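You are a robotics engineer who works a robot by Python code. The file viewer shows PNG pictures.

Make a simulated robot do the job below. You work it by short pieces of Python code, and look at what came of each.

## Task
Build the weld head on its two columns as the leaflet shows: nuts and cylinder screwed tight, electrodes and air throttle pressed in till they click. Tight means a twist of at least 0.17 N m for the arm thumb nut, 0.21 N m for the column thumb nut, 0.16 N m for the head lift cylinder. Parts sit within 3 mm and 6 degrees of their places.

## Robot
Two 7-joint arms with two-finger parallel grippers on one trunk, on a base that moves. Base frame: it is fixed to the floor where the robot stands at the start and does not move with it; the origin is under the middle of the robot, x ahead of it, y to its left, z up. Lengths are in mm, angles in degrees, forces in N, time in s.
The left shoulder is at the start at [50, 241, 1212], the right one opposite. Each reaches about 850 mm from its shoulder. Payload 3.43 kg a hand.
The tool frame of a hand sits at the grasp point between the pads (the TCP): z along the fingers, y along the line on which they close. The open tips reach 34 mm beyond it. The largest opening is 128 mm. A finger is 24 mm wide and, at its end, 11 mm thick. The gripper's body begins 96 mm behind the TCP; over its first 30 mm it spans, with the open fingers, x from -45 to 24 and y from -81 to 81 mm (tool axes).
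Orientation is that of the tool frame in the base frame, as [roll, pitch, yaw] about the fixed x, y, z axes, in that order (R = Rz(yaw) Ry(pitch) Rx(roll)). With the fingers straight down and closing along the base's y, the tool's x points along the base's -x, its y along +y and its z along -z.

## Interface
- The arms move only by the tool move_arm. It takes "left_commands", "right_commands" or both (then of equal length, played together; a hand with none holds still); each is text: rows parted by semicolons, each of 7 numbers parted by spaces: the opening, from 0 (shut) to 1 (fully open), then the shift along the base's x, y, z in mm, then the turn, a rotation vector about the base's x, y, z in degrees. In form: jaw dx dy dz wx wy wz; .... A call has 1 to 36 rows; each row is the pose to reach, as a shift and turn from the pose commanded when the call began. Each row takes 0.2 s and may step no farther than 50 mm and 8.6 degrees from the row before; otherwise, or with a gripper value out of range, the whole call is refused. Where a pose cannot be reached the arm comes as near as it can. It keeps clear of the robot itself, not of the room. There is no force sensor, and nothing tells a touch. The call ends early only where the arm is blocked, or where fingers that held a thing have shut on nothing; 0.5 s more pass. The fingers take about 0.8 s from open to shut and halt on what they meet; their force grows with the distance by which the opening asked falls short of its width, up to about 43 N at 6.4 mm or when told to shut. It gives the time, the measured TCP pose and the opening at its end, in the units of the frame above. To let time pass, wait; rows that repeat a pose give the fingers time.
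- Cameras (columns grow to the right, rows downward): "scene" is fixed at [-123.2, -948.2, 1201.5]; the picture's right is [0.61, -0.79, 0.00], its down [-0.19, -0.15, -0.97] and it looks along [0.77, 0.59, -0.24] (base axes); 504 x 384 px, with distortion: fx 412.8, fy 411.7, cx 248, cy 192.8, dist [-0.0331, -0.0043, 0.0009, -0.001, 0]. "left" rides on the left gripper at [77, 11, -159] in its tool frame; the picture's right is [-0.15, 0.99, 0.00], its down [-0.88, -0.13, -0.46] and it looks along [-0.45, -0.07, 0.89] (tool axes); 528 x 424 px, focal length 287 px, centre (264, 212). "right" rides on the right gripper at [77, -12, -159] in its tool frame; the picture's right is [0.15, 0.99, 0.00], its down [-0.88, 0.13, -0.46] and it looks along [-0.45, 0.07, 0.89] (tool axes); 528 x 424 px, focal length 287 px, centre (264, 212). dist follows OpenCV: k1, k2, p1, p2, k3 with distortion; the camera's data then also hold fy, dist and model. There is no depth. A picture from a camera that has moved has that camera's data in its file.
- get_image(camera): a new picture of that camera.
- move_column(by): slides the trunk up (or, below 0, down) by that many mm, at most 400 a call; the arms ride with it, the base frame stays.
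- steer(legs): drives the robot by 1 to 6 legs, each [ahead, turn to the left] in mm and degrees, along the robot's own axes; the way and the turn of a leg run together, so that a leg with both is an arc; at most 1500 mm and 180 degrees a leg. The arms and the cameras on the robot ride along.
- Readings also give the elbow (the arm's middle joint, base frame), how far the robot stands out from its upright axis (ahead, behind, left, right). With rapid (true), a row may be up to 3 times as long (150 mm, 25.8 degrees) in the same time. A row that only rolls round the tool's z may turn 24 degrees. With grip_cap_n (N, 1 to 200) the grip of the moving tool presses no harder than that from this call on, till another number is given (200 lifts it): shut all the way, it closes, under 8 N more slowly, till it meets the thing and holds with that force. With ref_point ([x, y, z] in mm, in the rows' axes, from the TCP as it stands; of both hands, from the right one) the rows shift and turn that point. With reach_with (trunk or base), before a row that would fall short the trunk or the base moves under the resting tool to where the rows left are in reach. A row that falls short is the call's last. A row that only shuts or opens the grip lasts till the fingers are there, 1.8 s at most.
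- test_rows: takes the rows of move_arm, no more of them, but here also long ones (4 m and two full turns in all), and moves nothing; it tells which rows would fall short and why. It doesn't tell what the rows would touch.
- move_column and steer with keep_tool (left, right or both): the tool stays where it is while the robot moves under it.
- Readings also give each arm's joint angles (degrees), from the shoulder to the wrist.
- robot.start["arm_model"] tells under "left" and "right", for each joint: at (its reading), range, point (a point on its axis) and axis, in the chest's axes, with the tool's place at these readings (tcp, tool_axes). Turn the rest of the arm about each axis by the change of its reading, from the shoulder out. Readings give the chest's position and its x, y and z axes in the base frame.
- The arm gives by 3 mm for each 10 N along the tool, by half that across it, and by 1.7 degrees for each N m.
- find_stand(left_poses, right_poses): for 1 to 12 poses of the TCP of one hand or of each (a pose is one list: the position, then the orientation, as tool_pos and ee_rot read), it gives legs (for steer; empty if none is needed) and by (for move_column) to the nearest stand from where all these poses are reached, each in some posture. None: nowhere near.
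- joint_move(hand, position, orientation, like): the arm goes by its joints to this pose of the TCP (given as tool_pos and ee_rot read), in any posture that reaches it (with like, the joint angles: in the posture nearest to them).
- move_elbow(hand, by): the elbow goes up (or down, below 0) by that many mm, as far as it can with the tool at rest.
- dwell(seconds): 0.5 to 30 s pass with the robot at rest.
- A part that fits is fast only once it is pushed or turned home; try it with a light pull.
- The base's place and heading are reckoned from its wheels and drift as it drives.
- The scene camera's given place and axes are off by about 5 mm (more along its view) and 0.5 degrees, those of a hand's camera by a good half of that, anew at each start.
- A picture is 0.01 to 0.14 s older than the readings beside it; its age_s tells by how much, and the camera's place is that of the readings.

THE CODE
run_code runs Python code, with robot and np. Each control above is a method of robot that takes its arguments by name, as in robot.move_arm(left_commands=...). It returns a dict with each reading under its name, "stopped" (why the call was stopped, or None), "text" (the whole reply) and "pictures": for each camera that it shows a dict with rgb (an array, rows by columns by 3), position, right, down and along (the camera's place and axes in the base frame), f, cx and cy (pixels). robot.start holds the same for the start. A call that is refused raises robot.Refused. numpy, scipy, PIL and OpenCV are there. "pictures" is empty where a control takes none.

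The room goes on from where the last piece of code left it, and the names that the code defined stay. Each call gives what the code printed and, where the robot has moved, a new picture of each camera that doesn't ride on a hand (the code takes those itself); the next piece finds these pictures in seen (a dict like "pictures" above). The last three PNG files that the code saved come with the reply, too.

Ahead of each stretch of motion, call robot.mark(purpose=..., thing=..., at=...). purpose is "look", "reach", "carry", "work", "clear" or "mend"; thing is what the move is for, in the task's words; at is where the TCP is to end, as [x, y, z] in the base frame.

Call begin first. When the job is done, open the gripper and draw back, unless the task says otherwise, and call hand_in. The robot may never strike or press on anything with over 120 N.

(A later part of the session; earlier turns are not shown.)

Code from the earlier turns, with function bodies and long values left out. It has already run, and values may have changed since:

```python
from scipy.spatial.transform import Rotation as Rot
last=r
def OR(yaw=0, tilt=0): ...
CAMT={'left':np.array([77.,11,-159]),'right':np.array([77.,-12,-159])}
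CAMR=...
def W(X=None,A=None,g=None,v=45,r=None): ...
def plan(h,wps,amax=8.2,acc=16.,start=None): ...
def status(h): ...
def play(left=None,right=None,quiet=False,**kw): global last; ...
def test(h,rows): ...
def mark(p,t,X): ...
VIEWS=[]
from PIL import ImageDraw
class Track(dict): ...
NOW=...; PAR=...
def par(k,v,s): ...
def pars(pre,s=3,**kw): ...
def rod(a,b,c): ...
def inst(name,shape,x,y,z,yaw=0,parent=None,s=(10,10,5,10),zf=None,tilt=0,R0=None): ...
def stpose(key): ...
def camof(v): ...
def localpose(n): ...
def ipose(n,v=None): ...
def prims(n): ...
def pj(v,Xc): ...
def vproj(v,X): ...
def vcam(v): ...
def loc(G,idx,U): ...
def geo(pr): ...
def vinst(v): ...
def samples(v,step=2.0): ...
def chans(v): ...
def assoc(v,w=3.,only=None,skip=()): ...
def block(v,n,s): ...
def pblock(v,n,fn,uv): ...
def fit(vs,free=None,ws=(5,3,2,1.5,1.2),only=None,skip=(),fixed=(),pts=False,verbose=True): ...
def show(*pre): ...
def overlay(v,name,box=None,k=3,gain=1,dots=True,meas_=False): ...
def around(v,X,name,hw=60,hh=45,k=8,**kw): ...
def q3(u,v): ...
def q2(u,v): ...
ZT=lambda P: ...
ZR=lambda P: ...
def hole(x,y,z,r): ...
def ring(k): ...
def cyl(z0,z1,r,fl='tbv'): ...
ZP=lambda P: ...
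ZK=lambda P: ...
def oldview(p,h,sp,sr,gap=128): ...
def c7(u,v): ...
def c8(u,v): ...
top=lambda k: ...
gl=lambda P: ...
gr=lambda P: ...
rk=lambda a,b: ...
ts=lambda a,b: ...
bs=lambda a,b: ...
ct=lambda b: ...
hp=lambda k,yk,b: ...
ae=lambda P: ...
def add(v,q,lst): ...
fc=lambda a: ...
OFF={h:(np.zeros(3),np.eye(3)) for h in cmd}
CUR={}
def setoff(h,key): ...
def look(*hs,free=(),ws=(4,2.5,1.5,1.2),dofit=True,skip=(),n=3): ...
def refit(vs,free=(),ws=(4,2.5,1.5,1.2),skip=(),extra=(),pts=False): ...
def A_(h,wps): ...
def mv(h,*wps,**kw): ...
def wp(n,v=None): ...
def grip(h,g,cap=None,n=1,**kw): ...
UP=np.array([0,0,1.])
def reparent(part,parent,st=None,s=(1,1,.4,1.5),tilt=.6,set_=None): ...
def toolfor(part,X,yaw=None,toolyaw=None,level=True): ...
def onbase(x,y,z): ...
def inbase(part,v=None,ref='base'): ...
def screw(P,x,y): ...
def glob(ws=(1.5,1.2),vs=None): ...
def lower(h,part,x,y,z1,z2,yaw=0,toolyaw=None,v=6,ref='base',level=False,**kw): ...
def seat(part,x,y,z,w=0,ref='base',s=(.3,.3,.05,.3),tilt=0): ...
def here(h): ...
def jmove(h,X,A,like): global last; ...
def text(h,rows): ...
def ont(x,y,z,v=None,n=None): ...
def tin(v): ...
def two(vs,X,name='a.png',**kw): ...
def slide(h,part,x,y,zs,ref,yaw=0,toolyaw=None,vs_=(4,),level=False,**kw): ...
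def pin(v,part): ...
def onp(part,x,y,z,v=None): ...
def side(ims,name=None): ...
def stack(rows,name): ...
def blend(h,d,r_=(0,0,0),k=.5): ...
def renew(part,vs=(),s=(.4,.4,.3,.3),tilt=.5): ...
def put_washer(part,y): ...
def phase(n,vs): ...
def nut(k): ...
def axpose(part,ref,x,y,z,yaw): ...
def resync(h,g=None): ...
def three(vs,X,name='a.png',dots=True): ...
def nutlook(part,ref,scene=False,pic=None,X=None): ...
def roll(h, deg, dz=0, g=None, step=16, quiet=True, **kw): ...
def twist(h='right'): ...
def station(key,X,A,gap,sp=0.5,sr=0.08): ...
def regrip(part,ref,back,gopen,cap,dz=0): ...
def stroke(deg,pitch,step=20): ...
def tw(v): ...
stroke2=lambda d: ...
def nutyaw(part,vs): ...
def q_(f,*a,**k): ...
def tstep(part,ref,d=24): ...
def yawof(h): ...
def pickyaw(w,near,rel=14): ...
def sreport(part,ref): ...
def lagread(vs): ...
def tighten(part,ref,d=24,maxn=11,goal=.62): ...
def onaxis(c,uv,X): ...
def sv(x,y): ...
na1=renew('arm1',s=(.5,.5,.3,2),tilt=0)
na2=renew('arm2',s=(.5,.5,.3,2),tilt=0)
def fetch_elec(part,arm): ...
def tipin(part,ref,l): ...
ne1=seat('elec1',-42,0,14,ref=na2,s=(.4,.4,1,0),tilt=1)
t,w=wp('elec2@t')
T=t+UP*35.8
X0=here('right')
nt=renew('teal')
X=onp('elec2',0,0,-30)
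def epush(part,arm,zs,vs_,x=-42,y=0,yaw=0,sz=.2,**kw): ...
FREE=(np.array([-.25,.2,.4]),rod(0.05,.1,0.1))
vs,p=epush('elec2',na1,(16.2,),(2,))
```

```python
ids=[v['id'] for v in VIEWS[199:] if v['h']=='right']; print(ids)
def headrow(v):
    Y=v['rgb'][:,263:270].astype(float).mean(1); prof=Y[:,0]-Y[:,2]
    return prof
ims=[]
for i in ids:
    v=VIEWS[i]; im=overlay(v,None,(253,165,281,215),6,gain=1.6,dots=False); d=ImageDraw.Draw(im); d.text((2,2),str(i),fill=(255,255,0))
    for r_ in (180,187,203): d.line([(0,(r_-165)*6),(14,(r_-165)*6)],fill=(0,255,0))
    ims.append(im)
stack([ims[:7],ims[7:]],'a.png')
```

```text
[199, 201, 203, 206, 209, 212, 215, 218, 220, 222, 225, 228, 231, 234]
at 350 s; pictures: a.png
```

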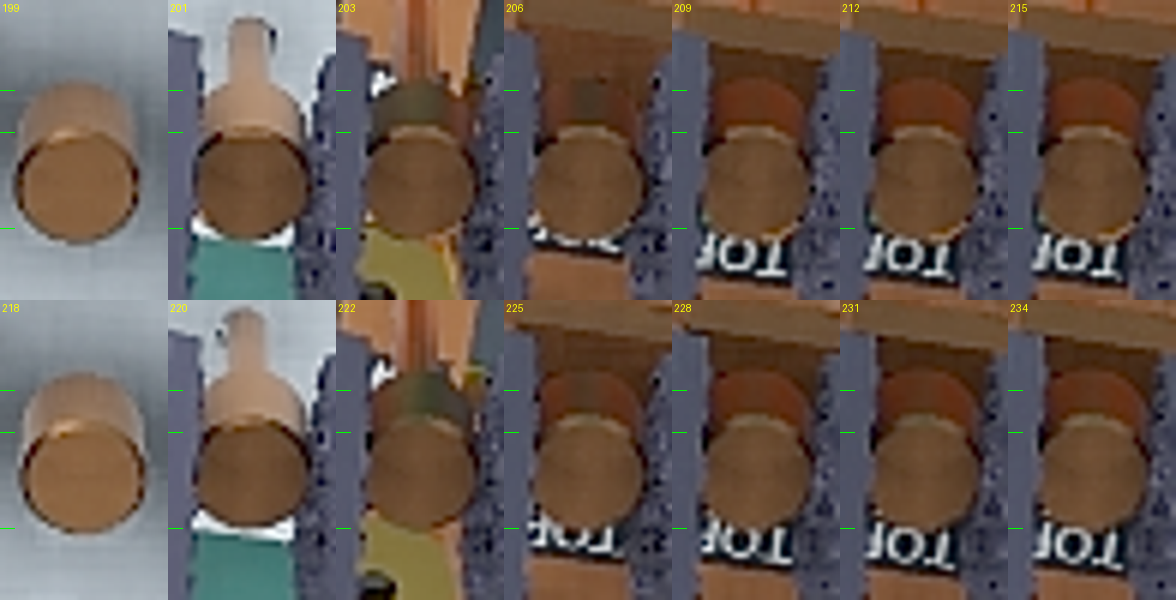

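```python
vs,p=epush('elec2',na1,(4.5,),(3,),grip_cap_n=43)
vs,p=epush('elec2',na1,(p[2]+1.8,),(3,))
three(vs,onp('elec2',0,0,0))
```

```text
asked 4.5 part [-42.23  -0.11  15.13] in hand -36.03 TCP z 51.16 give [-0.82 -0.17 10.42] teal z,ry 49.76 -1.48 gap 12.4
asked 16.928957801045268 part [-42.42  -0.12  15.28] in hand -36.03 TCP z 51.31 give [-0.22 -0.2  -1.47] teal z,ry 49.85 -1.41 gap 12.4
at 352 s; pictures: scene, a.png
```

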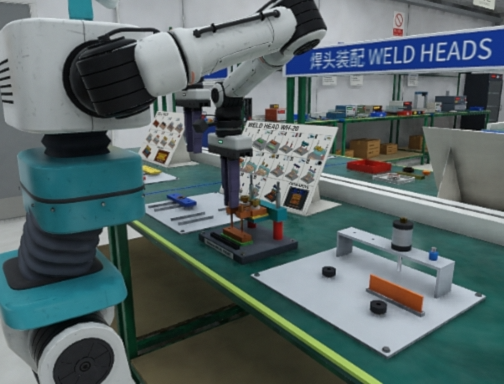

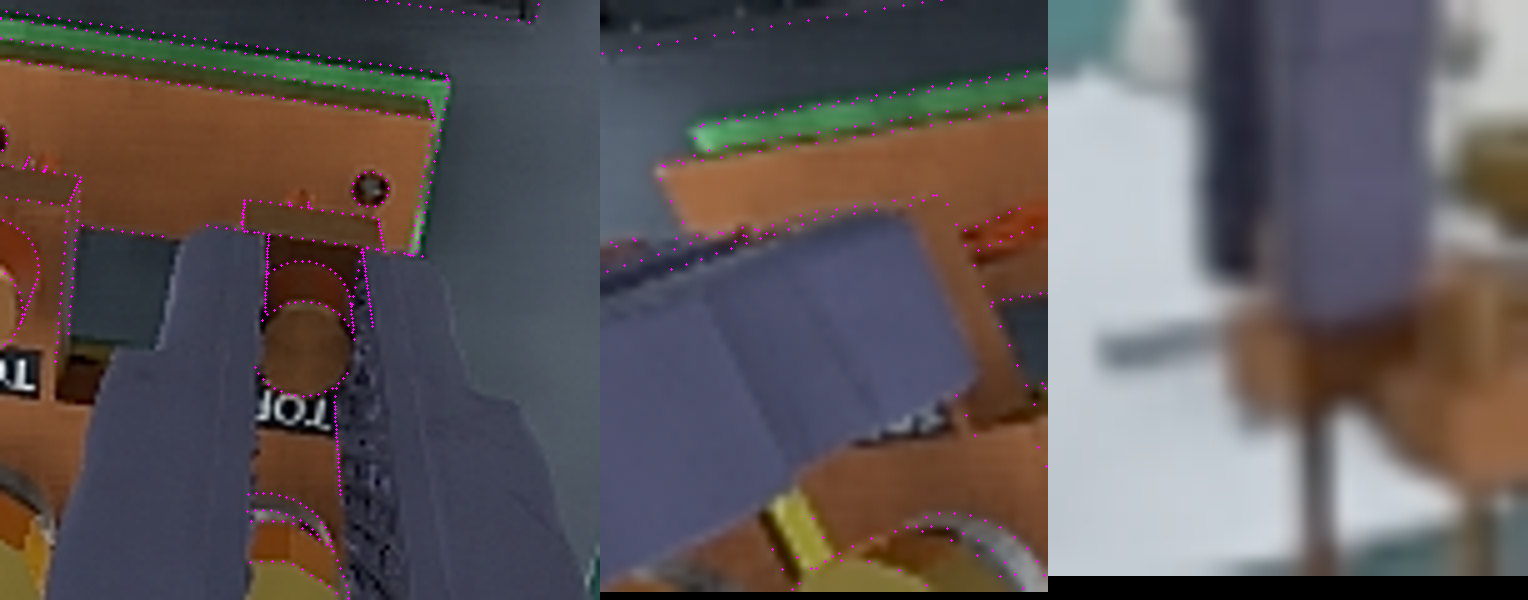

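```python
PARK=np.array([735,-385,1050.])
mark('clear','electrode',PARK)
grip('right',26,quiet=True); ne2=seat('elec2',-42,0,14.5,ref=na1,s=(.4,.4,1,0),tilt=1)
OFF['right']=(np.array([-.3,0,-.3]),rod(0,0,0))
mv('right',W(here('right')+[-1,0,50],v=25,r=22),W([700,-260,1030],r=50),W(PARK,OR(0),g=40))
nt=renew('teal')
vs=look('right','left','scene',free=[ne1+'.',ne2+'.',nt+'.',na1+'.',na2+'.'],n=5)
X=ont(-86,0,20)
side([around(vs[0],X,None,42,30,7,gain=1.3),around(vs[1],X,None,42,30,7,gain=1.3)],'a.png'); around(vs[2],ont(-86,0,5),'b.png',30,26,20,gain=1.4,dots=False)
```

```text
right cmd [ 735.3 -385.  1050.3] err [-2.07 -0.78 -0.6 ] fk [ 0.52 -0.99  0.06] rot [ 0.2 -0.1 -0.3] gap 39.4 q [ 122.   53. -118.  108.  107.  -83.   50.] chest [ 300.75 -125.56 1218.6 ]
view 243 right
view 244 left
fit 243:1516/0.18 244:1403/0.18 245:676/0.14
right actual [ 734.65 -385.86 1050.52] off [-0.65 -0.86  0.22] [ 0.17  0.03 -0.16] vs prior [-0.04 -0.1   0.26] [0.03 0.05 0.09]
left actual [ 714.61  105.82 1060.46] off [-0.02 -0.19 -0.22] [ 0.02  0.02 -0.  ] vs prior [-0.59 -0.05  0.3 ] [-0.01  0.    0.01]
elec1@114. x=-42.23(0.12) y=-0.14(0.17) z=14.64(0.15) rx=-0.81(0.57) ry=1.16(0.23)
elec2@129. x=-42.31(0.15) y=0.04(0.26) z=14.59(0.38) rx=0.35(0.69) ry=1.57(0.29)
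teal@130. x=55.25(0.06) y=-0.31(0.08) z=49.83(0.07) w=0.01(0.05) rx=0.02(0.07) ry=-1.31(0.07)
arm1@102. x=-43.76(0.11) y=21.41(0.11) z=15.94(0.10) w=-0.40(0.22)
arm2@103. x=-44.04(0.10) y=-22.52(0.11) z=16.10(0.09) w=-0.21(0.22)
at 356 s; pictures: scene, a.png, b.png
```

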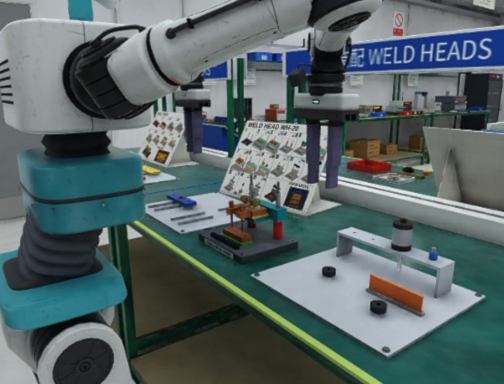

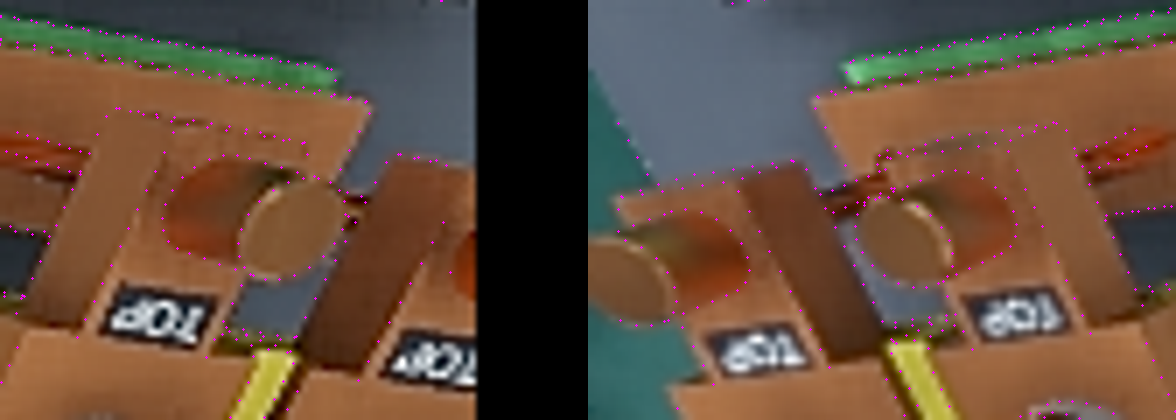

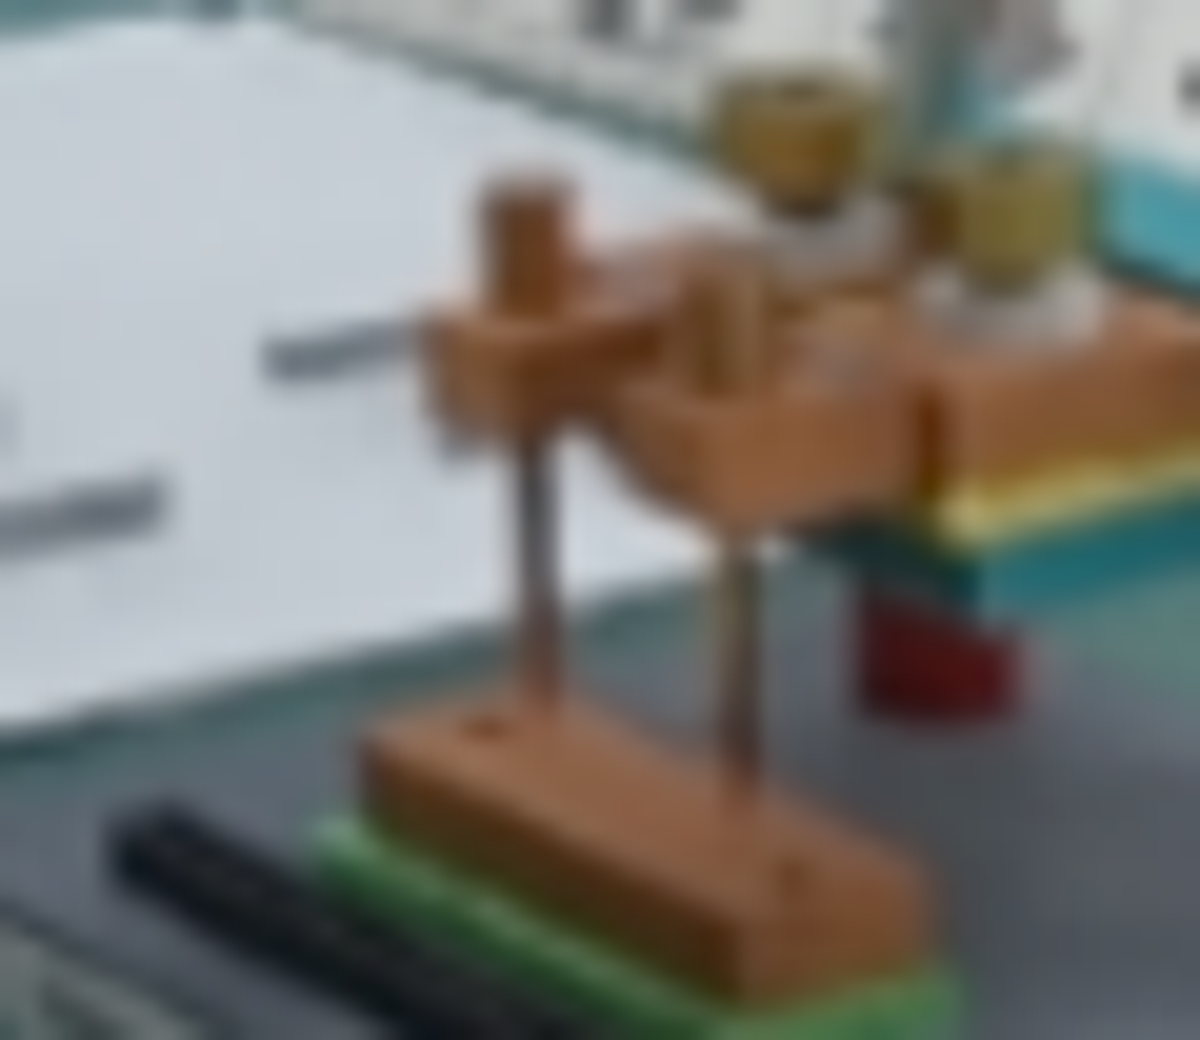

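```python
t,w=wp('blue@t'); T=t+UP*34.3
OFF['left']=(np.array([0,-.3,-.5]),rod(0,0,0))
mark('reach','blue top plate',T)
mv('left',W(T+UP*55,OR(w-90),g=54,r=25),W(T,v=12))
v=look('left',free=['blue@t.']); print(T,w); overlay(v,'b.png',k=1)
assert np.linalg.norm(here('left')-T)<2
grip('left',0,cap=35,quiet=True); print(last['left_finger_gap'])
n=reparent('blue','left',set_={'y':0,'w':90},tilt=1.5); X0=here('left')
T,A=toolfor('blue',onbase(55,0,152),PAR['base.w'])
mark('carry','blue top plate',T-UP*32)
rows=plan('left',A_('left',[W(X0+UP*40,v=20,r=18),W([770,50,T[2]+18],v=38,r=60),W(T+UP*18,A,v=35,r=9),W(T,v=10)]),acc=12)
play(left=rows)
vs=look('left','right','scene',free=[n+'.']); inbase('blue'); side([overlay(vs[0],None,(120,20,400,320),2),around(vs[1],onbase(55,-55,140),None,50,50,5),around(vs[2],onbase(55,0,140),None,30,30,8)],'a.png')
```

```text
left cmd [749.99 279.67 870.19] err [ 1.28 -0.73  0.01] fk [ 0.95  0.   -0.4 ] rot [ 0.1  -0.   -0.15] gap 54.5 q [  89.   66. -109.   93.   88.  -70.  -63.] chest [ 300.68 -125.68 1218.5 ]
view 246 left
fit 246:583/0.20
left actual [750.48 279.28 870.32] off [ 0.49 -0.39  0.13] [-0.01  0.   -0.15] vs prior [-0.28 -0.02  0.86] [-0.   -0.01  0.01]
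blue@t. x=749.96(0.16) y=278.85(0.10) w=-0.02(0.09)
[749.99 279.37 869.69] 0.0548582574518332
39.7
blue@131 [  0.43  -0.52 -34.93] 90.07
left cmd [ 776.05 -144.   1026.57] err [ 0.99 -0.63  1.03] fk [ 1.04 -0.6   0.53] rot [ 0.09  0.   -0.3 ] gap 39.7 q [101.   6. -97.  77. 102. -87. -20.] chest [ 300.88 -125.62 1218.8 ]
view 247 left
view 248 right
fit 247:785/0.25 248:1561/0.19 249:715/0.14
left actual [ 776.08 -144.65 1027.31] off [ 0.03 -0.65  0.74] [-0.06  0.02 -0.32] vs prior [-0.99  0.24  0.51] [-0.05  0.05 -0.01]
right actual [ 734.75 -385.5  1050.25] off [-0.55 -0.5  -0.05] [-0.   -0.04 -0.22] vs prior [-0.33 -0.12  0.32] [-0.06 -0.02  0.02]
blue@131. x=-0.70(0.11) y=0.12(0.08) z=-34.05(0.19) w=90.18(0.06) rx=0.10(0.30) ry=-0.08(0.13)
blue in base [ 54.65   0.84 153.49] yaw 0.00 lean [-0.09  0.12]
at 365 s; pictures: scene, b.png, a.png
```

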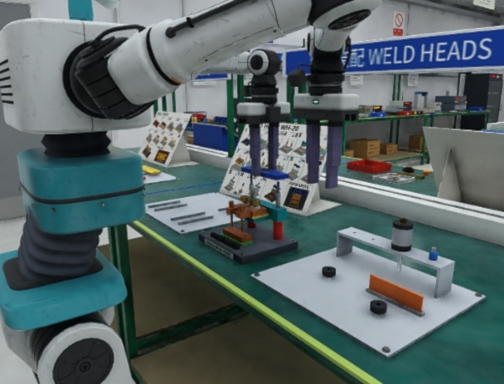

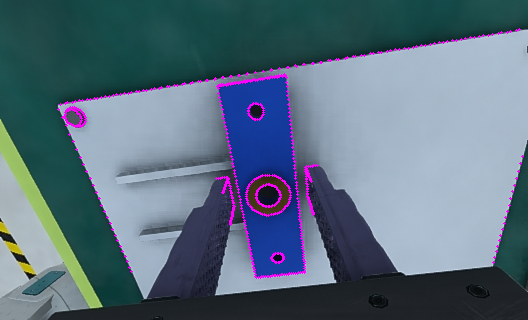

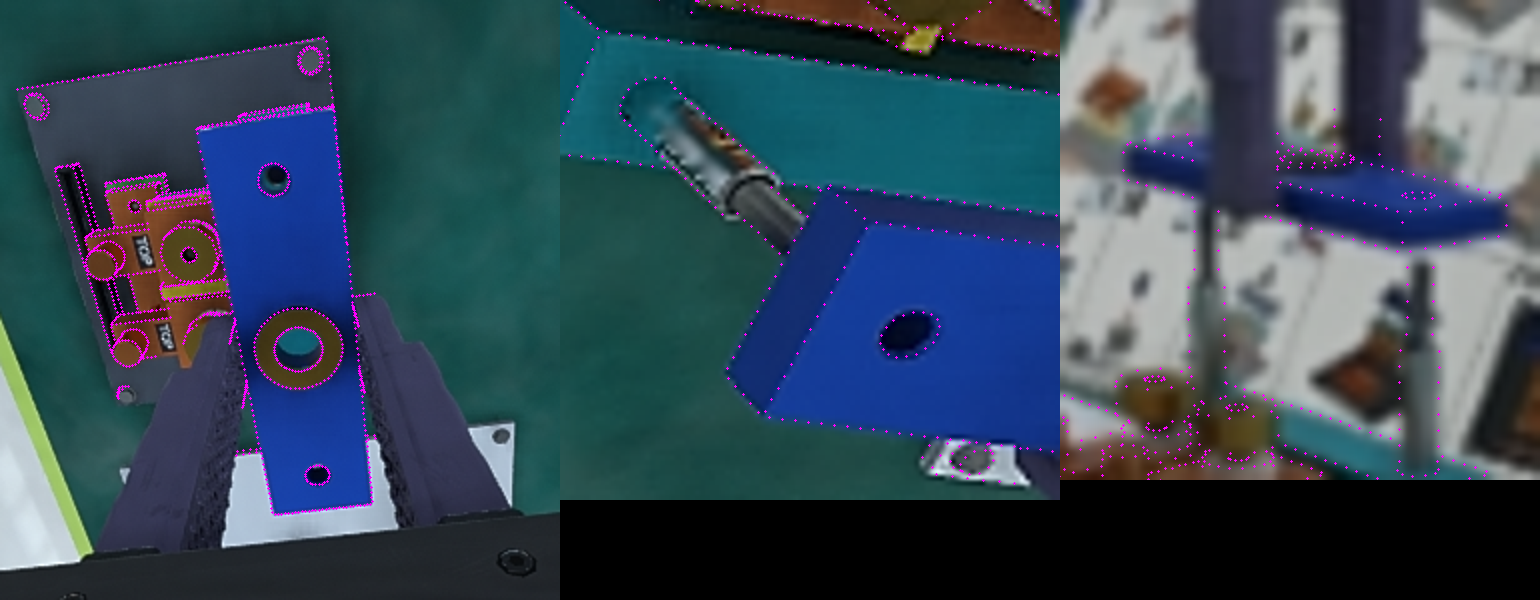

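```python
import inspect
T,A=toolfor('blue',onbase(55,0,120),wp('base')[1],None,False)
mark('carry','blue top plate',T)
slide('left','blue',55,0,(149.5,141),'base',vs_=(3,))
n=renew('blue',s=(.3,.3,.3,.2),tilt=.5)
vs=look('left','right','scene',free=[n+'.']); inbase('blue'); print(OFF['left'][0])
side([around(vs[0],onbase(55,0,141),None,130,90,3),around(vs[1],onbase(55,0,141),None,70,60,4.5 if False else 4)],'a.png')
```

```text
left cmd [ 776.39 -144.87 1014.08] err [ 1.08 -0.16  1.22] fk [ 1.09 -0.08  0.06] rot [ 0.04  0.02 -0.3 ] gap 39.7 q [100.   6. -98.  77. 101. -86. -20.] chest [ 300.78 -125.65 1218.8 ]
view 250 left
view 251 right
fit 250:787/0.21 251:1580/0.19 252:708/0.14
left actual [ 777.07 -144.68 1014.  ] off [ 0.68  0.18 -0.08] [-0.09  0.05 -0.26] vs prior [-0.11  0.44  0.36] [-0.1   0.03  0.08]
right actual [ 734.75 -385.58 1050.24] off [-0.55 -0.58 -0.06] [ 0.01 -0.04 -0.24] vs prior [-0.14  0.04  0.57] [-0.03 -0.04  0.02]
blue@132. x=-0.59(0.09) y=0.03(0.07) z=-34.03(0.16) w=90.13(0.06) rx=-0.09(0.25) ry=0.09(0.11)
blue in base [ 55.54   0.71 140.2 ] yaw 0.02 lean [ 0.12 -0.05]
[ 0.68  0.18 -0.08]
at 367 s; pictures: scene, a.png
```

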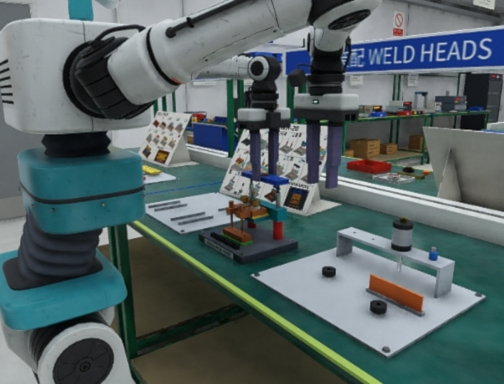

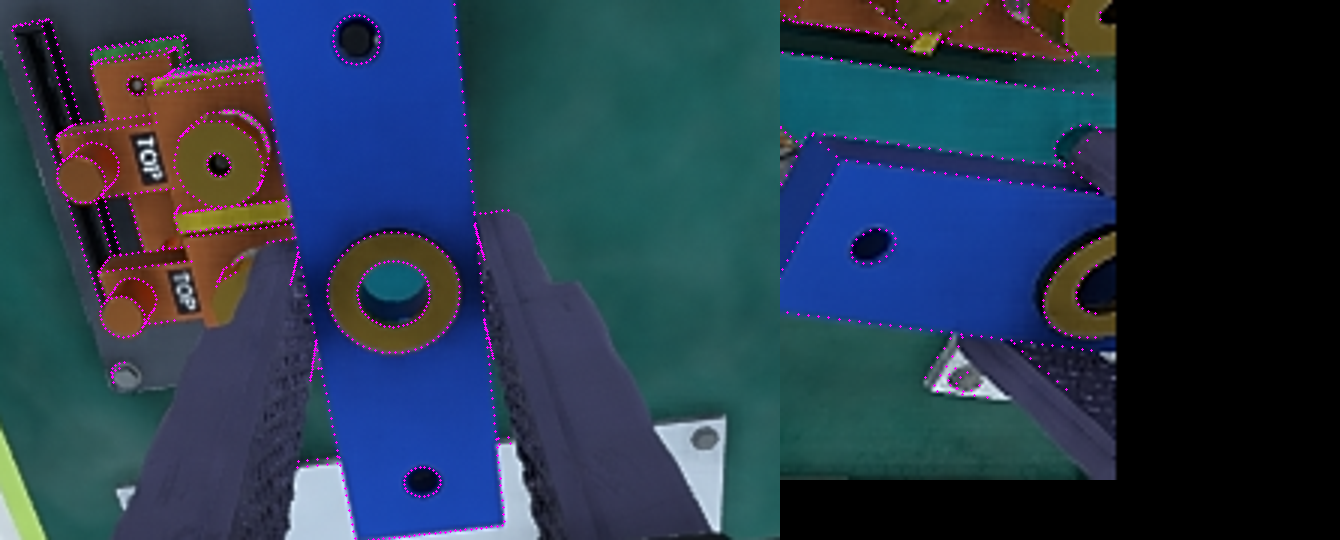

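```python
slide('left','blue',55,0,(137,124,119.8),'base',vs_=(4,5,2.5))
n=renew('blue',s=(.3,.3,.3,.2),tilt=.5)
vs=look('left','right','scene',free=[n+'.']); inbase('blue'); print(OFF['left'][0])
side([around(vs[0],onbase(55,0,131),None,130,90,3),around(vs[2],onbase(40,0,111),None,35,30,9,gain=1.5,dots=False)],'a.png')
```

```text
left cmd [ 775.83 -145.6   993.69] err [ 0.61 -1.52  0.31] fk [ 1.34 -0.14  0.35] rot [ 0.01  0.05 -0.28] gap 39.7 q [ 98.   6. -99.  77. 100. -84. -20.] chest [ 300.78 -125.65 1218.8 ]
view 253 left
view 254 right
fit 253:779/0.20 254:1572/0.18 255:714/0.14
left actual [ 776.3  -145.82  994.13] off [ 0.46 -0.22  0.44] [-0.14  0.07 -0.28] vs prior [-0.47  0.48  0.54] [-0.08  0.05  0.01]
right actual [ 734.8  -385.56 1050.23] off [-0.5  -0.56 -0.07] [ 0.01 -0.04 -0.23] vs prior [-0.09  0.07  0.54] [-0.03 -0.04  0.02]
blue@133. x=-0.45(0.08) y=0.03(0.07) z=-34.10(0.14) w=90.14(0.06) rx=-0.12(0.27) ry=0.12(0.11)
blue in base [ 54.77  -0.57 120.25] yaw -0.01 lean [ 0.13 -0.07]
[ 0.46 -0.22  0.44]
at 368 s; pictures: scene, a.png
```

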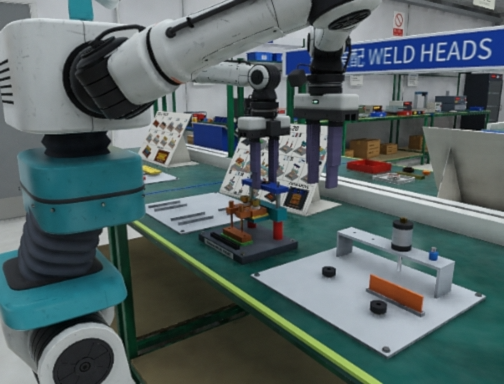

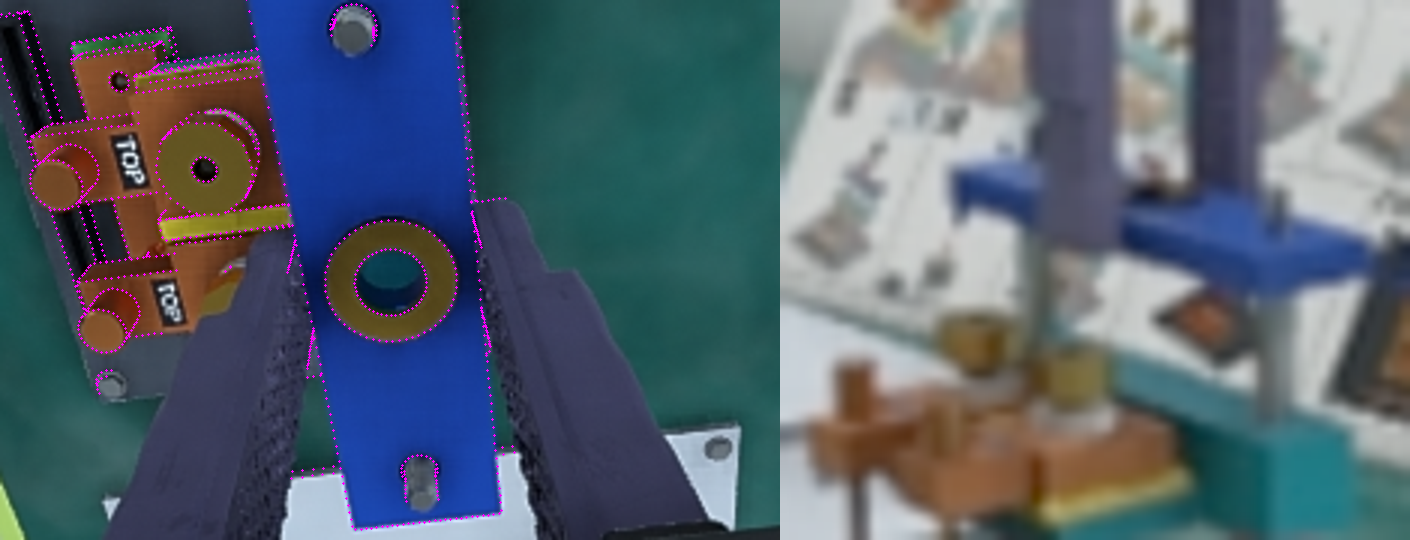

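```python
LPARK2=np.array([705,110,1060.]); LA2=Rot.from_euler('x',-12,degrees=True).as_matrix()@OR(0); print(LA2[:,2])
mark('clear','blue top plate',LPARK2)
grip('left',52)
n=seat('blue',55,0,120,s=(.5,.5,.3,.4),tilt=.3)
vs=look('left','right','scene',free=[n+'.']); inbase('blue'); VB=vs
# where the columns fall in the left picture from the new park
Cc=LPARK2+LA2@CAMT['left']; Rc=LA2@CAMR['left']
for P in (onbase(55,55,140),onbase(55,-55,140),onbase(55,0,200),onbase(-67,0,30)):
    q=Rc.T@(P-Cc); print(264+287*q[0]/q[2],212+287*q[1]/q[2],q[2])
X0=here('left')
Lrows=plan('left',A_('left',[W(X0+UP*45,v=25,r=15),W(X0+[-10,40,66],r=30),W(LPARK2,LA2,g=40)]))
pb,wb=wp(NOW['black1']); print(pb,wb); yw=pickyaw(wb,208); print(yw)
X1=here('right'); Hh=pb+UP*(31.5+32)
wps=[W(X1+(Hh-X1)*k/3,OR(yw*k/3),g=44) for k in (1,2,3)]
Rrows=plan('right',A_('right',wps))
test('left',Lrows); test('right',Rrows); print(last['right_joint angles'])
```

```text
[ 0.   -0.21 -0.98]
left cmd [ 775.83 -145.6   993.69] err [ 0.41 -1.58  0.31] fk [ 1.65 -0.02  0.4 ] rot [-0.09 -0.05  0.02] gap 51.6 q [ 98.   6. -99.  77. 100. -84. -20.] chest [ 300.68 -125.68 1218.8 ]
view 256 left
view 257 right
fit 256:899/0.21 257:1588/0.19 258:709/0.14
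left actual [ 776.26 -145.86  993.47] off [ 0.43 -0.27 -0.22] [-0.17  0.05  0.05] vs prior [-0.63  0.43 -0.13] [-0.04  0.09  0.03]
right actual [ 734.68 -385.6  1050.25] off [-0.62 -0.6  -0.05] [ 0.02 -0.04 -0.23] vs prior [-0.11  0.03  0.55] [-0.02 -0.04  0.02]
blue@134. x=54.76(0.07) y=-0.49(0.07) z=119.73(0.09) w=0.46(0.06) rx=0.12(0.10) ry=0.06(0.22)
blue in base [ 54.76  -0.49 119.73] yaw 0.46 lean [ 0.06 -0.12]
118.71981610887354 236.53417668405325 327.97338709903295
44.08865041333843 237.50204305958434 355.56131596124857
35.07652810768036 269.51088743081493 290.3672164768763
102.50418618521937 114.35739351417423 381.00368291670856
[ 743.3  -406.78  830.35] 5.292076120727129
207.29207612072713
left 17 every row is in reach
right 29 every row is in reach
[122.5, 52.9, -118.7, 108.4, 107.6, -82.6, 50.1]
at 369 s; pictures: scene
```

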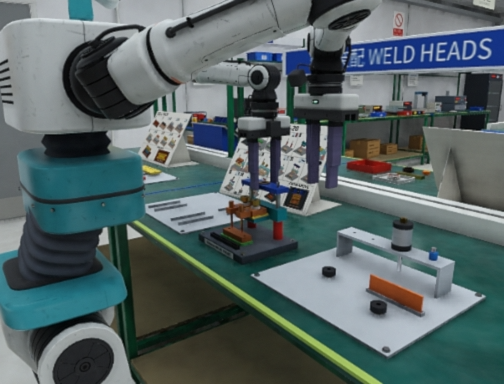

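```python
mark('reach','column thumb nut',pb+UP*31.5)
play(left=Lrows,right=Rrows)
n=renew('black1',s=(1,1,.1,4),tilt=0)
vs=look('right','left','scene',free=[n+'.',NOW['blue']+'.']); inbase('blue'); print(wp(n))
side([around(vs[0],wp(n)[0]+UP*5,None,80,60,4,gain=1.3),around(vs[1],onbase(55,0,132),None,80,60,4,gain=1.3)],'a.png')
```

```text
left cmd [ 704.57  110.27 1060.22] err [-0.61 -1.18 -0.92] fk [-0.08 -0.54 -1.6 ] rot [-0.07 -0.15  0.05] gap 38.9 q [ 111.   62. -101.  114.  109.  -84.   51.] chest [ 300.01 -125.88 1215.5 ]
right cmd [ 743.92 -406.18  893.91] err [-0.65  0.56  0.19] fk [ 0.8  -0.09 -0.64] rot [-0.17  0.32  0.18] gap 42.4 q [ 100.   54. -118.  104.   90.  -69. -158.] chest [ 300.01 -125.88 1215.5 ]
view 259 right
view 260 left
fit 259:609/0.26 260:1285/0.16 261:699/0.14
right actual [ 743.89 -406.05  894.36] off [-0.03  0.12  0.45] [-0.12  0.31 -0.26] vs prior [0.1  0.31 0.69] [ 0.01  0.03 -0.38]
left actual [ 704.47  109.96 1059.28] off [-0.1  -0.31 -0.94] [-0.07 -0.15 -0.08] vs prior [0.27 0.39 0.91] [-0.   -0.02 -0.05]
black1@135. x=743.13(0.06) y=-406.75(0.07) z=-0.02(0.08) w=5.29(0.74)
blue@134. x=54.58(0.13) y=-0.34(0.20) z=119.93(0.15) w=0.51(0.10) rx=0.08(0.09) ry=-0.05(0.22)
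blue in base [ 54.58  -0.34 119.93] yaw 0.51 lean [-0.05 -0.08]
(array([ 743.13, -406.75,  830.34]), np.float64(5.286187084306108))
at 375 s; pictures: scene, a.png
```

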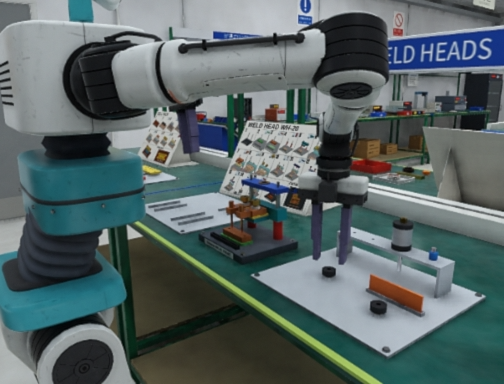

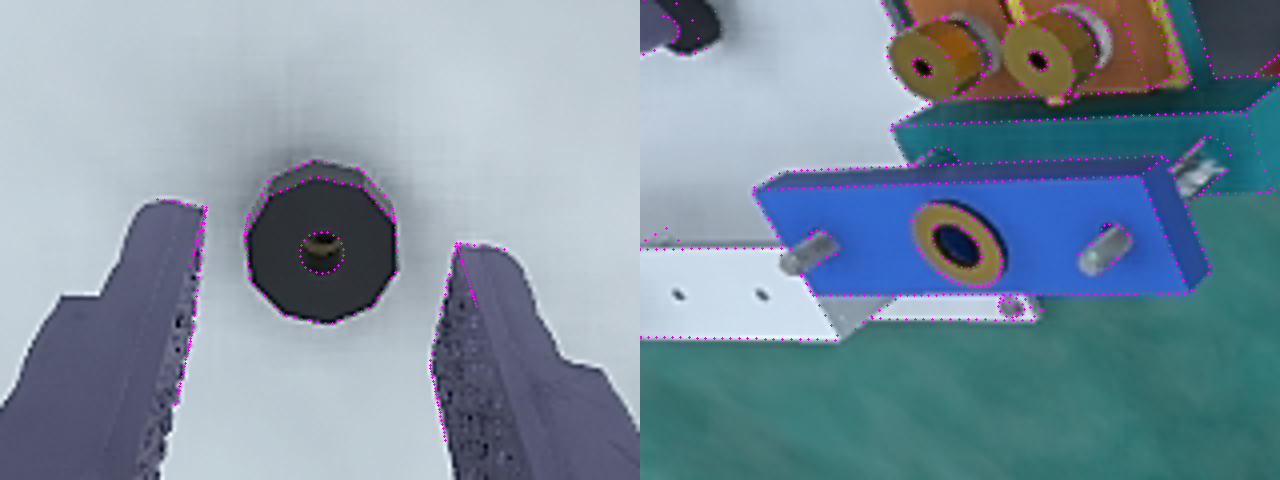

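```python
pb,wb=wp(NOW['black1']); yw=pickyaw(wb,208)
mv('right',W(pb+UP*45,OR(yw),v=20,r=4),W(pb+UP*31.5,v=10))
grip('right',0,cap=15)
n=renew('black1',s=(1,1,.2,10),tilt=1)
vs=look('right','left',free=[n+'.'])
n=reparent('black1','right',s=(1,.5,.5,10),tilt=2)
mark('carry','column thumb nut',onbase(55,55,137+31.5+4))
mv('right',W(here('right')+UP*8,v=6))
vs=look('right','left',free=[n+'.']); nutyaw('black1',vs)
around(vs[0],onp('black1',0,0,5),'a.png',80,60,5,gain=1.3)
```

```text
right cmd [ 743.16 -406.87  861.39] err [-0.32 -0.75  0.51] fk [ 1.28 -0.39  1.12] rot [-0.21  0.26  0.05] gap 42.4 q [  96.   53. -121.  103.   88.  -64. -157.] chest [ 300.26 -126.33 1219.7 ]
right cmd [ 743.16 -406.87  861.39] err [-0.3  -0.85  0.51] fk [ 0.59 -0.42  0.48] rot [-0.16  0.17  0.05] gap 28.2 q [  96.   53. -121.  103.   88.  -64. -157.] chest [ 300.16 -126.36 1219.7 ]
view 262 right
view 263 left
fit 262:422/0.23 263:1277/0.17
right actual [ 743.72 -406.61  861.53] off [0.56 0.27 0.14] [-0.1   0.19 -0.03] vs prior [ 0.55  0.89 -0.13] [ 0.05  0.05 -0.05]
left actual [ 704.46  109.91 1059.36] off [-0.12 -0.36 -0.86] [-0.05 -0.14 -0.08] vs prior [ 0.02  0.63 -0.05] [-0.01 -0.   -0.05]
black1@136. x=743.28(0.10) y=-406.94(0.12) z=0.08(0.17) w=4.94(0.73) rx=-0.31(0.52) ry=0.18(0.44)
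black1@137 [  0.6    0.07 -31.1 ] 157.42
right cmd [ 743.16 -406.87  869.39] err [-0.87  0.02 -0.29] fk [-0.04 -0.51 -0.14] rot [-0.21  0.26  0.05] gap 28.2 q [  97.   53. -120.  104.   88.  -65. -157.] chest [ 300.26 -126.33 1219.7 ]
view 264 right
view 265 left
fit 264:475/0.19 265:1275/0.16
right actual [ 743.41 -406.57  868.75] off [ 0.25  0.3  -0.64] [-0.15  0.19  0.05] vs prior [ 0.99  0.89 -0.32] [ 0.05 -0.01 -0.02]
left actual [ 704.48  109.95 1059.36] off [-0.1  -0.32 -0.86] [-0.06 -0.13 -0.07] vs prior [-0.01  0.65 -0.03] [-0.02  0.   -0.05]
black1@137. x=0.59(0.14) y=0.01(0.10) z=-31.06(0.29) w=157.52(0.72) rx=0.06(0.60) ry=-0.43(0.40)
slip since last (mod 36): 0.2
at 379 s; pictures: scene, a.png
```

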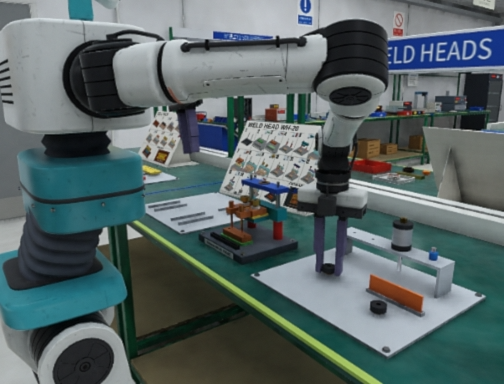

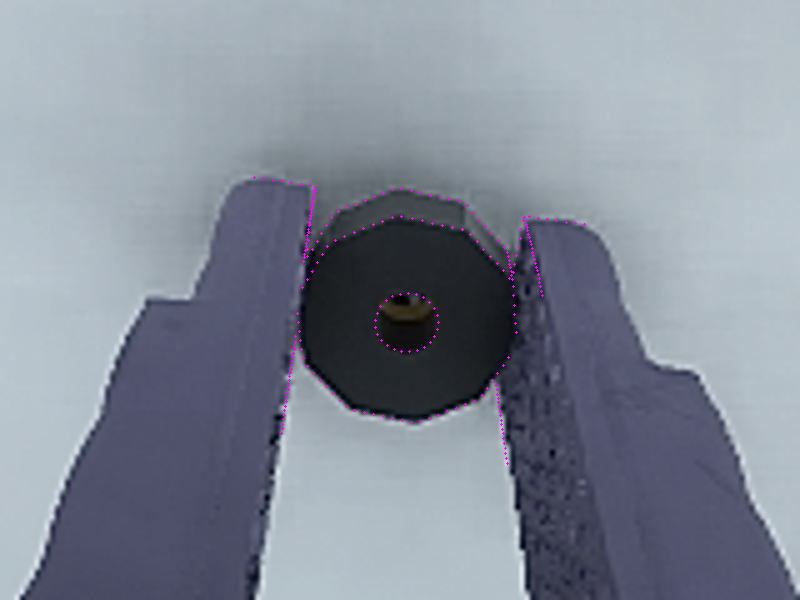

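```python
YC=222
T,A=toolfor('black1',onbase(55,55,157.5),toolyaw=YC,level=False); print(T)
wps=[W([746,-400,930],OR(209),v=28,r=30),W([770,-295,1040],OR(215),v=28,r=40),W([T[0],T[1]-18,1040],A,v=28,r=12),W(T,A,v=12)]
rows=plan('right',A_('right',wps),acc=10); test('right',rows)
play(right=rows)
vs,p=nutlook('black1','base',scene=True,pic='a.png')
```

```text
[ 776.92  -89.42 1028.34]
right 19 every row is in reach
right cmd [ 776.67  -89.72 1028.97] err [-0.03 -0.24  0.93] fk [ 0.94 -0.32  0.23] rot [-0.02  0.04 -0.05] gap 28.5 q [ 106.    3. -104.   75.  108.  -82. -153.] chest [ 300.65 -125.9  1218.6 ]
view 266 right
view 267 left
fit 266:857/0.23 267:1213/0.17 268:700/0.14
right actual [ 776.68  -90.08 1029.33] off [ 0.01 -0.36  0.36] [ 0.02 -0.01 -0.21] vs prior [-0.11  0.17 -0.13] [ 0.01 -0.02 -0.04]
left actual [ 704.52  109.96 1059.44] off [-0.06 -0.31 -0.78] [-0.04 -0.13 -0.08] vs prior [-0.04  0.49  0.41] [ 0.01 -0.01 -0.04]
black1@138. x=0.73(0.12) y=0.04(0.12) z=-31.18(0.23) w=157.22(0.91) rx=0.62(0.78) ry=-0.68(0.57)
black1 in base [ 54.78  54.32 158.37] yaw 18.90 lean [-0.11  0.75]
TCP in ref [ 55.19  54.74 189.56] cmd [ 55.18  55.1  189.2 ]
at 383 s; pictures: scene, a.png
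```

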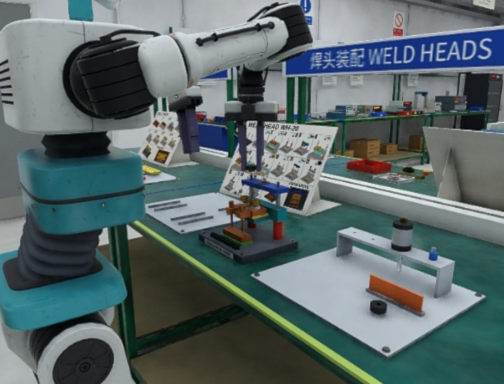

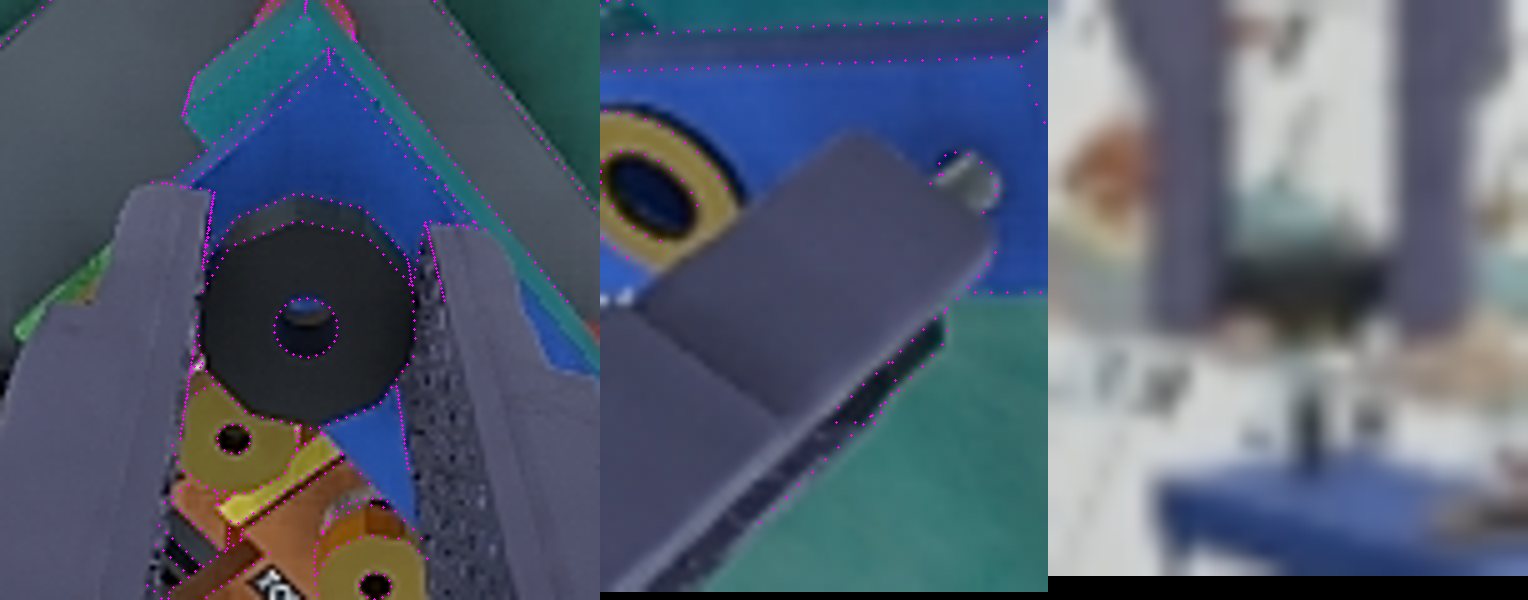

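```python
T,A=toolfor('black1',onbase(55,55,153),toolyaw=YC,level=False)
mv('right',W(T,A,v=4,r=1),W(T-UP*8.5,v=3))
FREE=OFF['right']
vs,p=nutlook('black1','base',scene=True,pic='a.png')
```

```text
right cmd [ 777.    -88.94 1015.1 ] err [0.22 0.52 1.4 ] fk [ 0.96 -0.57  0.81] rot [-0.26  0.14 -0.01] gap 28.5 q [ 104.    3. -104.   75.  108.  -82. -153.] chest [ 300.58 -126.03 1218.6 ]
view 269 right
view 270 left
fit 269:822/0.23 270:1207/0.17 271:694/0.14
right actual [ 776.97  -89.13 1015.62] off [-0.03 -0.18  0.52] [-0.25  0.06  0.04] vs prior [-0.32  0.22 -0.18] [-0.01 -0.    0.05]
left actual [ 704.5   109.91 1059.38] off [-0.07 -0.35 -0.85] [-0.06 -0.12 -0.07] vs prior [0.02 0.53 0.3 ] [-0.01 -0.01 -0.04]
black1@139. x=0.63(0.13) y=-0.05(0.12) z=-31.07(0.25) w=157.27(0.91) rx=-0.13(0.78) ry=-0.64(0.62)
black1 in base [ 54.94  55.17 144.78] yaw 19.46 lean [0.63 0.61]
TCP in ref [ 55.47  55.7  175.85] cmd [ 55.51  55.88 175.32]
at 384 s; pictures: scene, a.png
```

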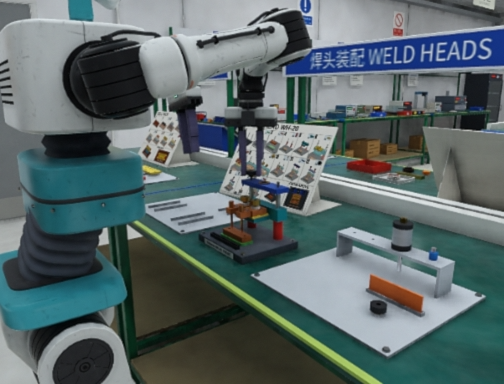

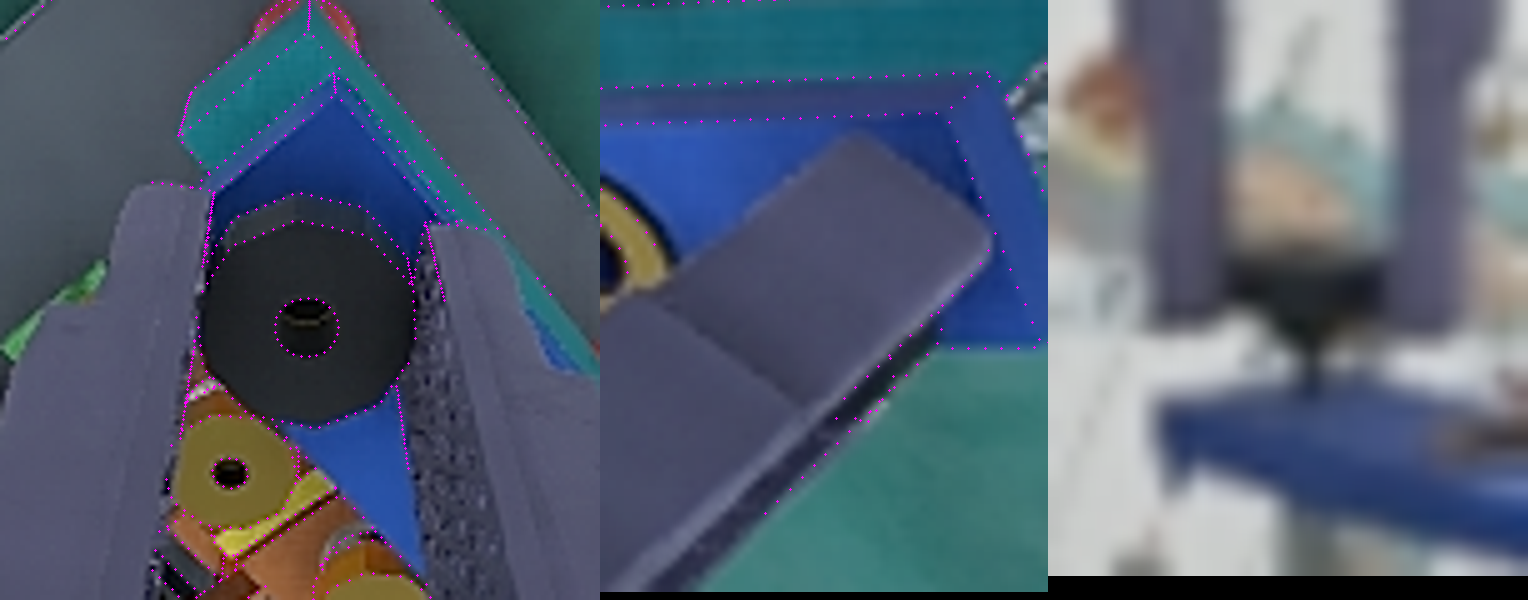

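```python
mv('right',W(here('right')+[-.1,-.3,-4.6],v=2.5))
vs,p=nutlook('black1','base',scene=True,pic='a.png')
```

```text
right cmd [ 776.9   -89.24 1010.5 ] err [-1.31  0.32  2.2 ] fk [ 0.55 -0.7   1.82] rot [-0.33  0.07 -0.01] gap 28.5 q [ 104.    3. -104.   75.  107.  -81. -153.] chest [ 300.42 -126.18 1218.6 ]
view 272 right
view 273 left
fit 272:815/0.22 273:1193/0.16 274:694/0.14
right actual [ 776.66  -89.4  1012.3 ] off [-0.24 -0.15  1.81] [-0.26  0.05  0.02] vs prior [ 0.18  0.53 -0.19] [-0.03  0.01  0.11]
left actual [ 704.55  109.86 1059.42] off [-0.03 -0.4  -0.8 ] [-0.06 -0.12 -0.08] vs prior [0.17 0.65 0.23] [-0.02  0.01 -0.04]
black1@140. x=0.59(0.14) y=-0.06(0.12) z=-31.16(0.25) w=156.99(0.95) rx=-0.27(0.83) ry=-0.06(0.75)
black1 in base [ 54.65  54.93 141.37] yaw 19.17 lean [0.29 0.11]
TCP in ref [ 55.17  55.43 172.53] cmd [ 55.41  55.58 170.72]
at 385 s; pictures: scene, a.png
```

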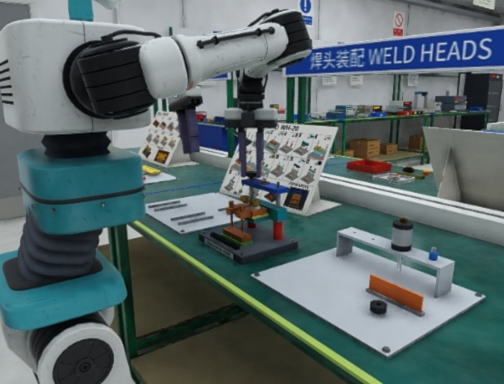

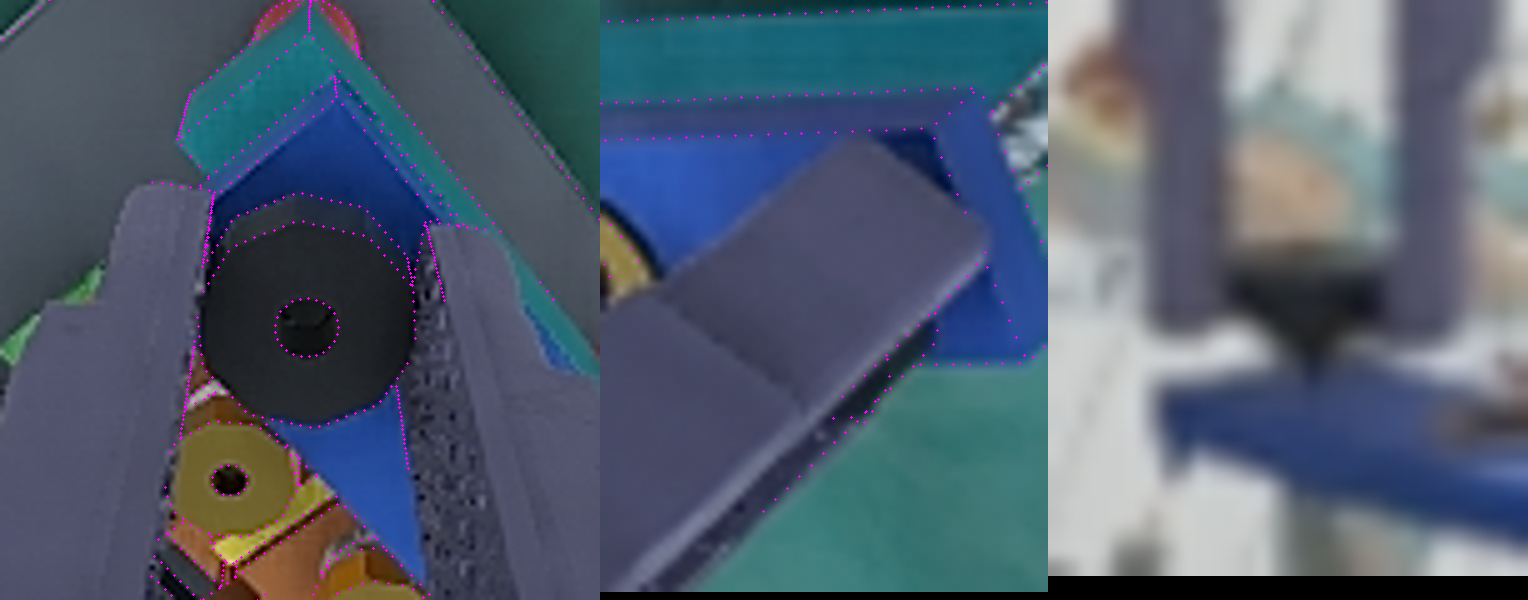

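```python
mark('work','column thumb nut',onbase(55,55,137+31.5))
stroke(318,1.25); TOT=318
vs,p=sreport('black1','base'); nutyaw('black1',vs)
two(vs,onp('black1',0,0,3))
```

```text
[ 54.8   54.99 140.42] [0.19 0.2  0.12 0.49] off [-0.43 -0.04  1.65] 28.5 156.2 z in hand -30.8
slip since last (mod 36): 0.1
at 389 s; pictures: scene, a.png
```

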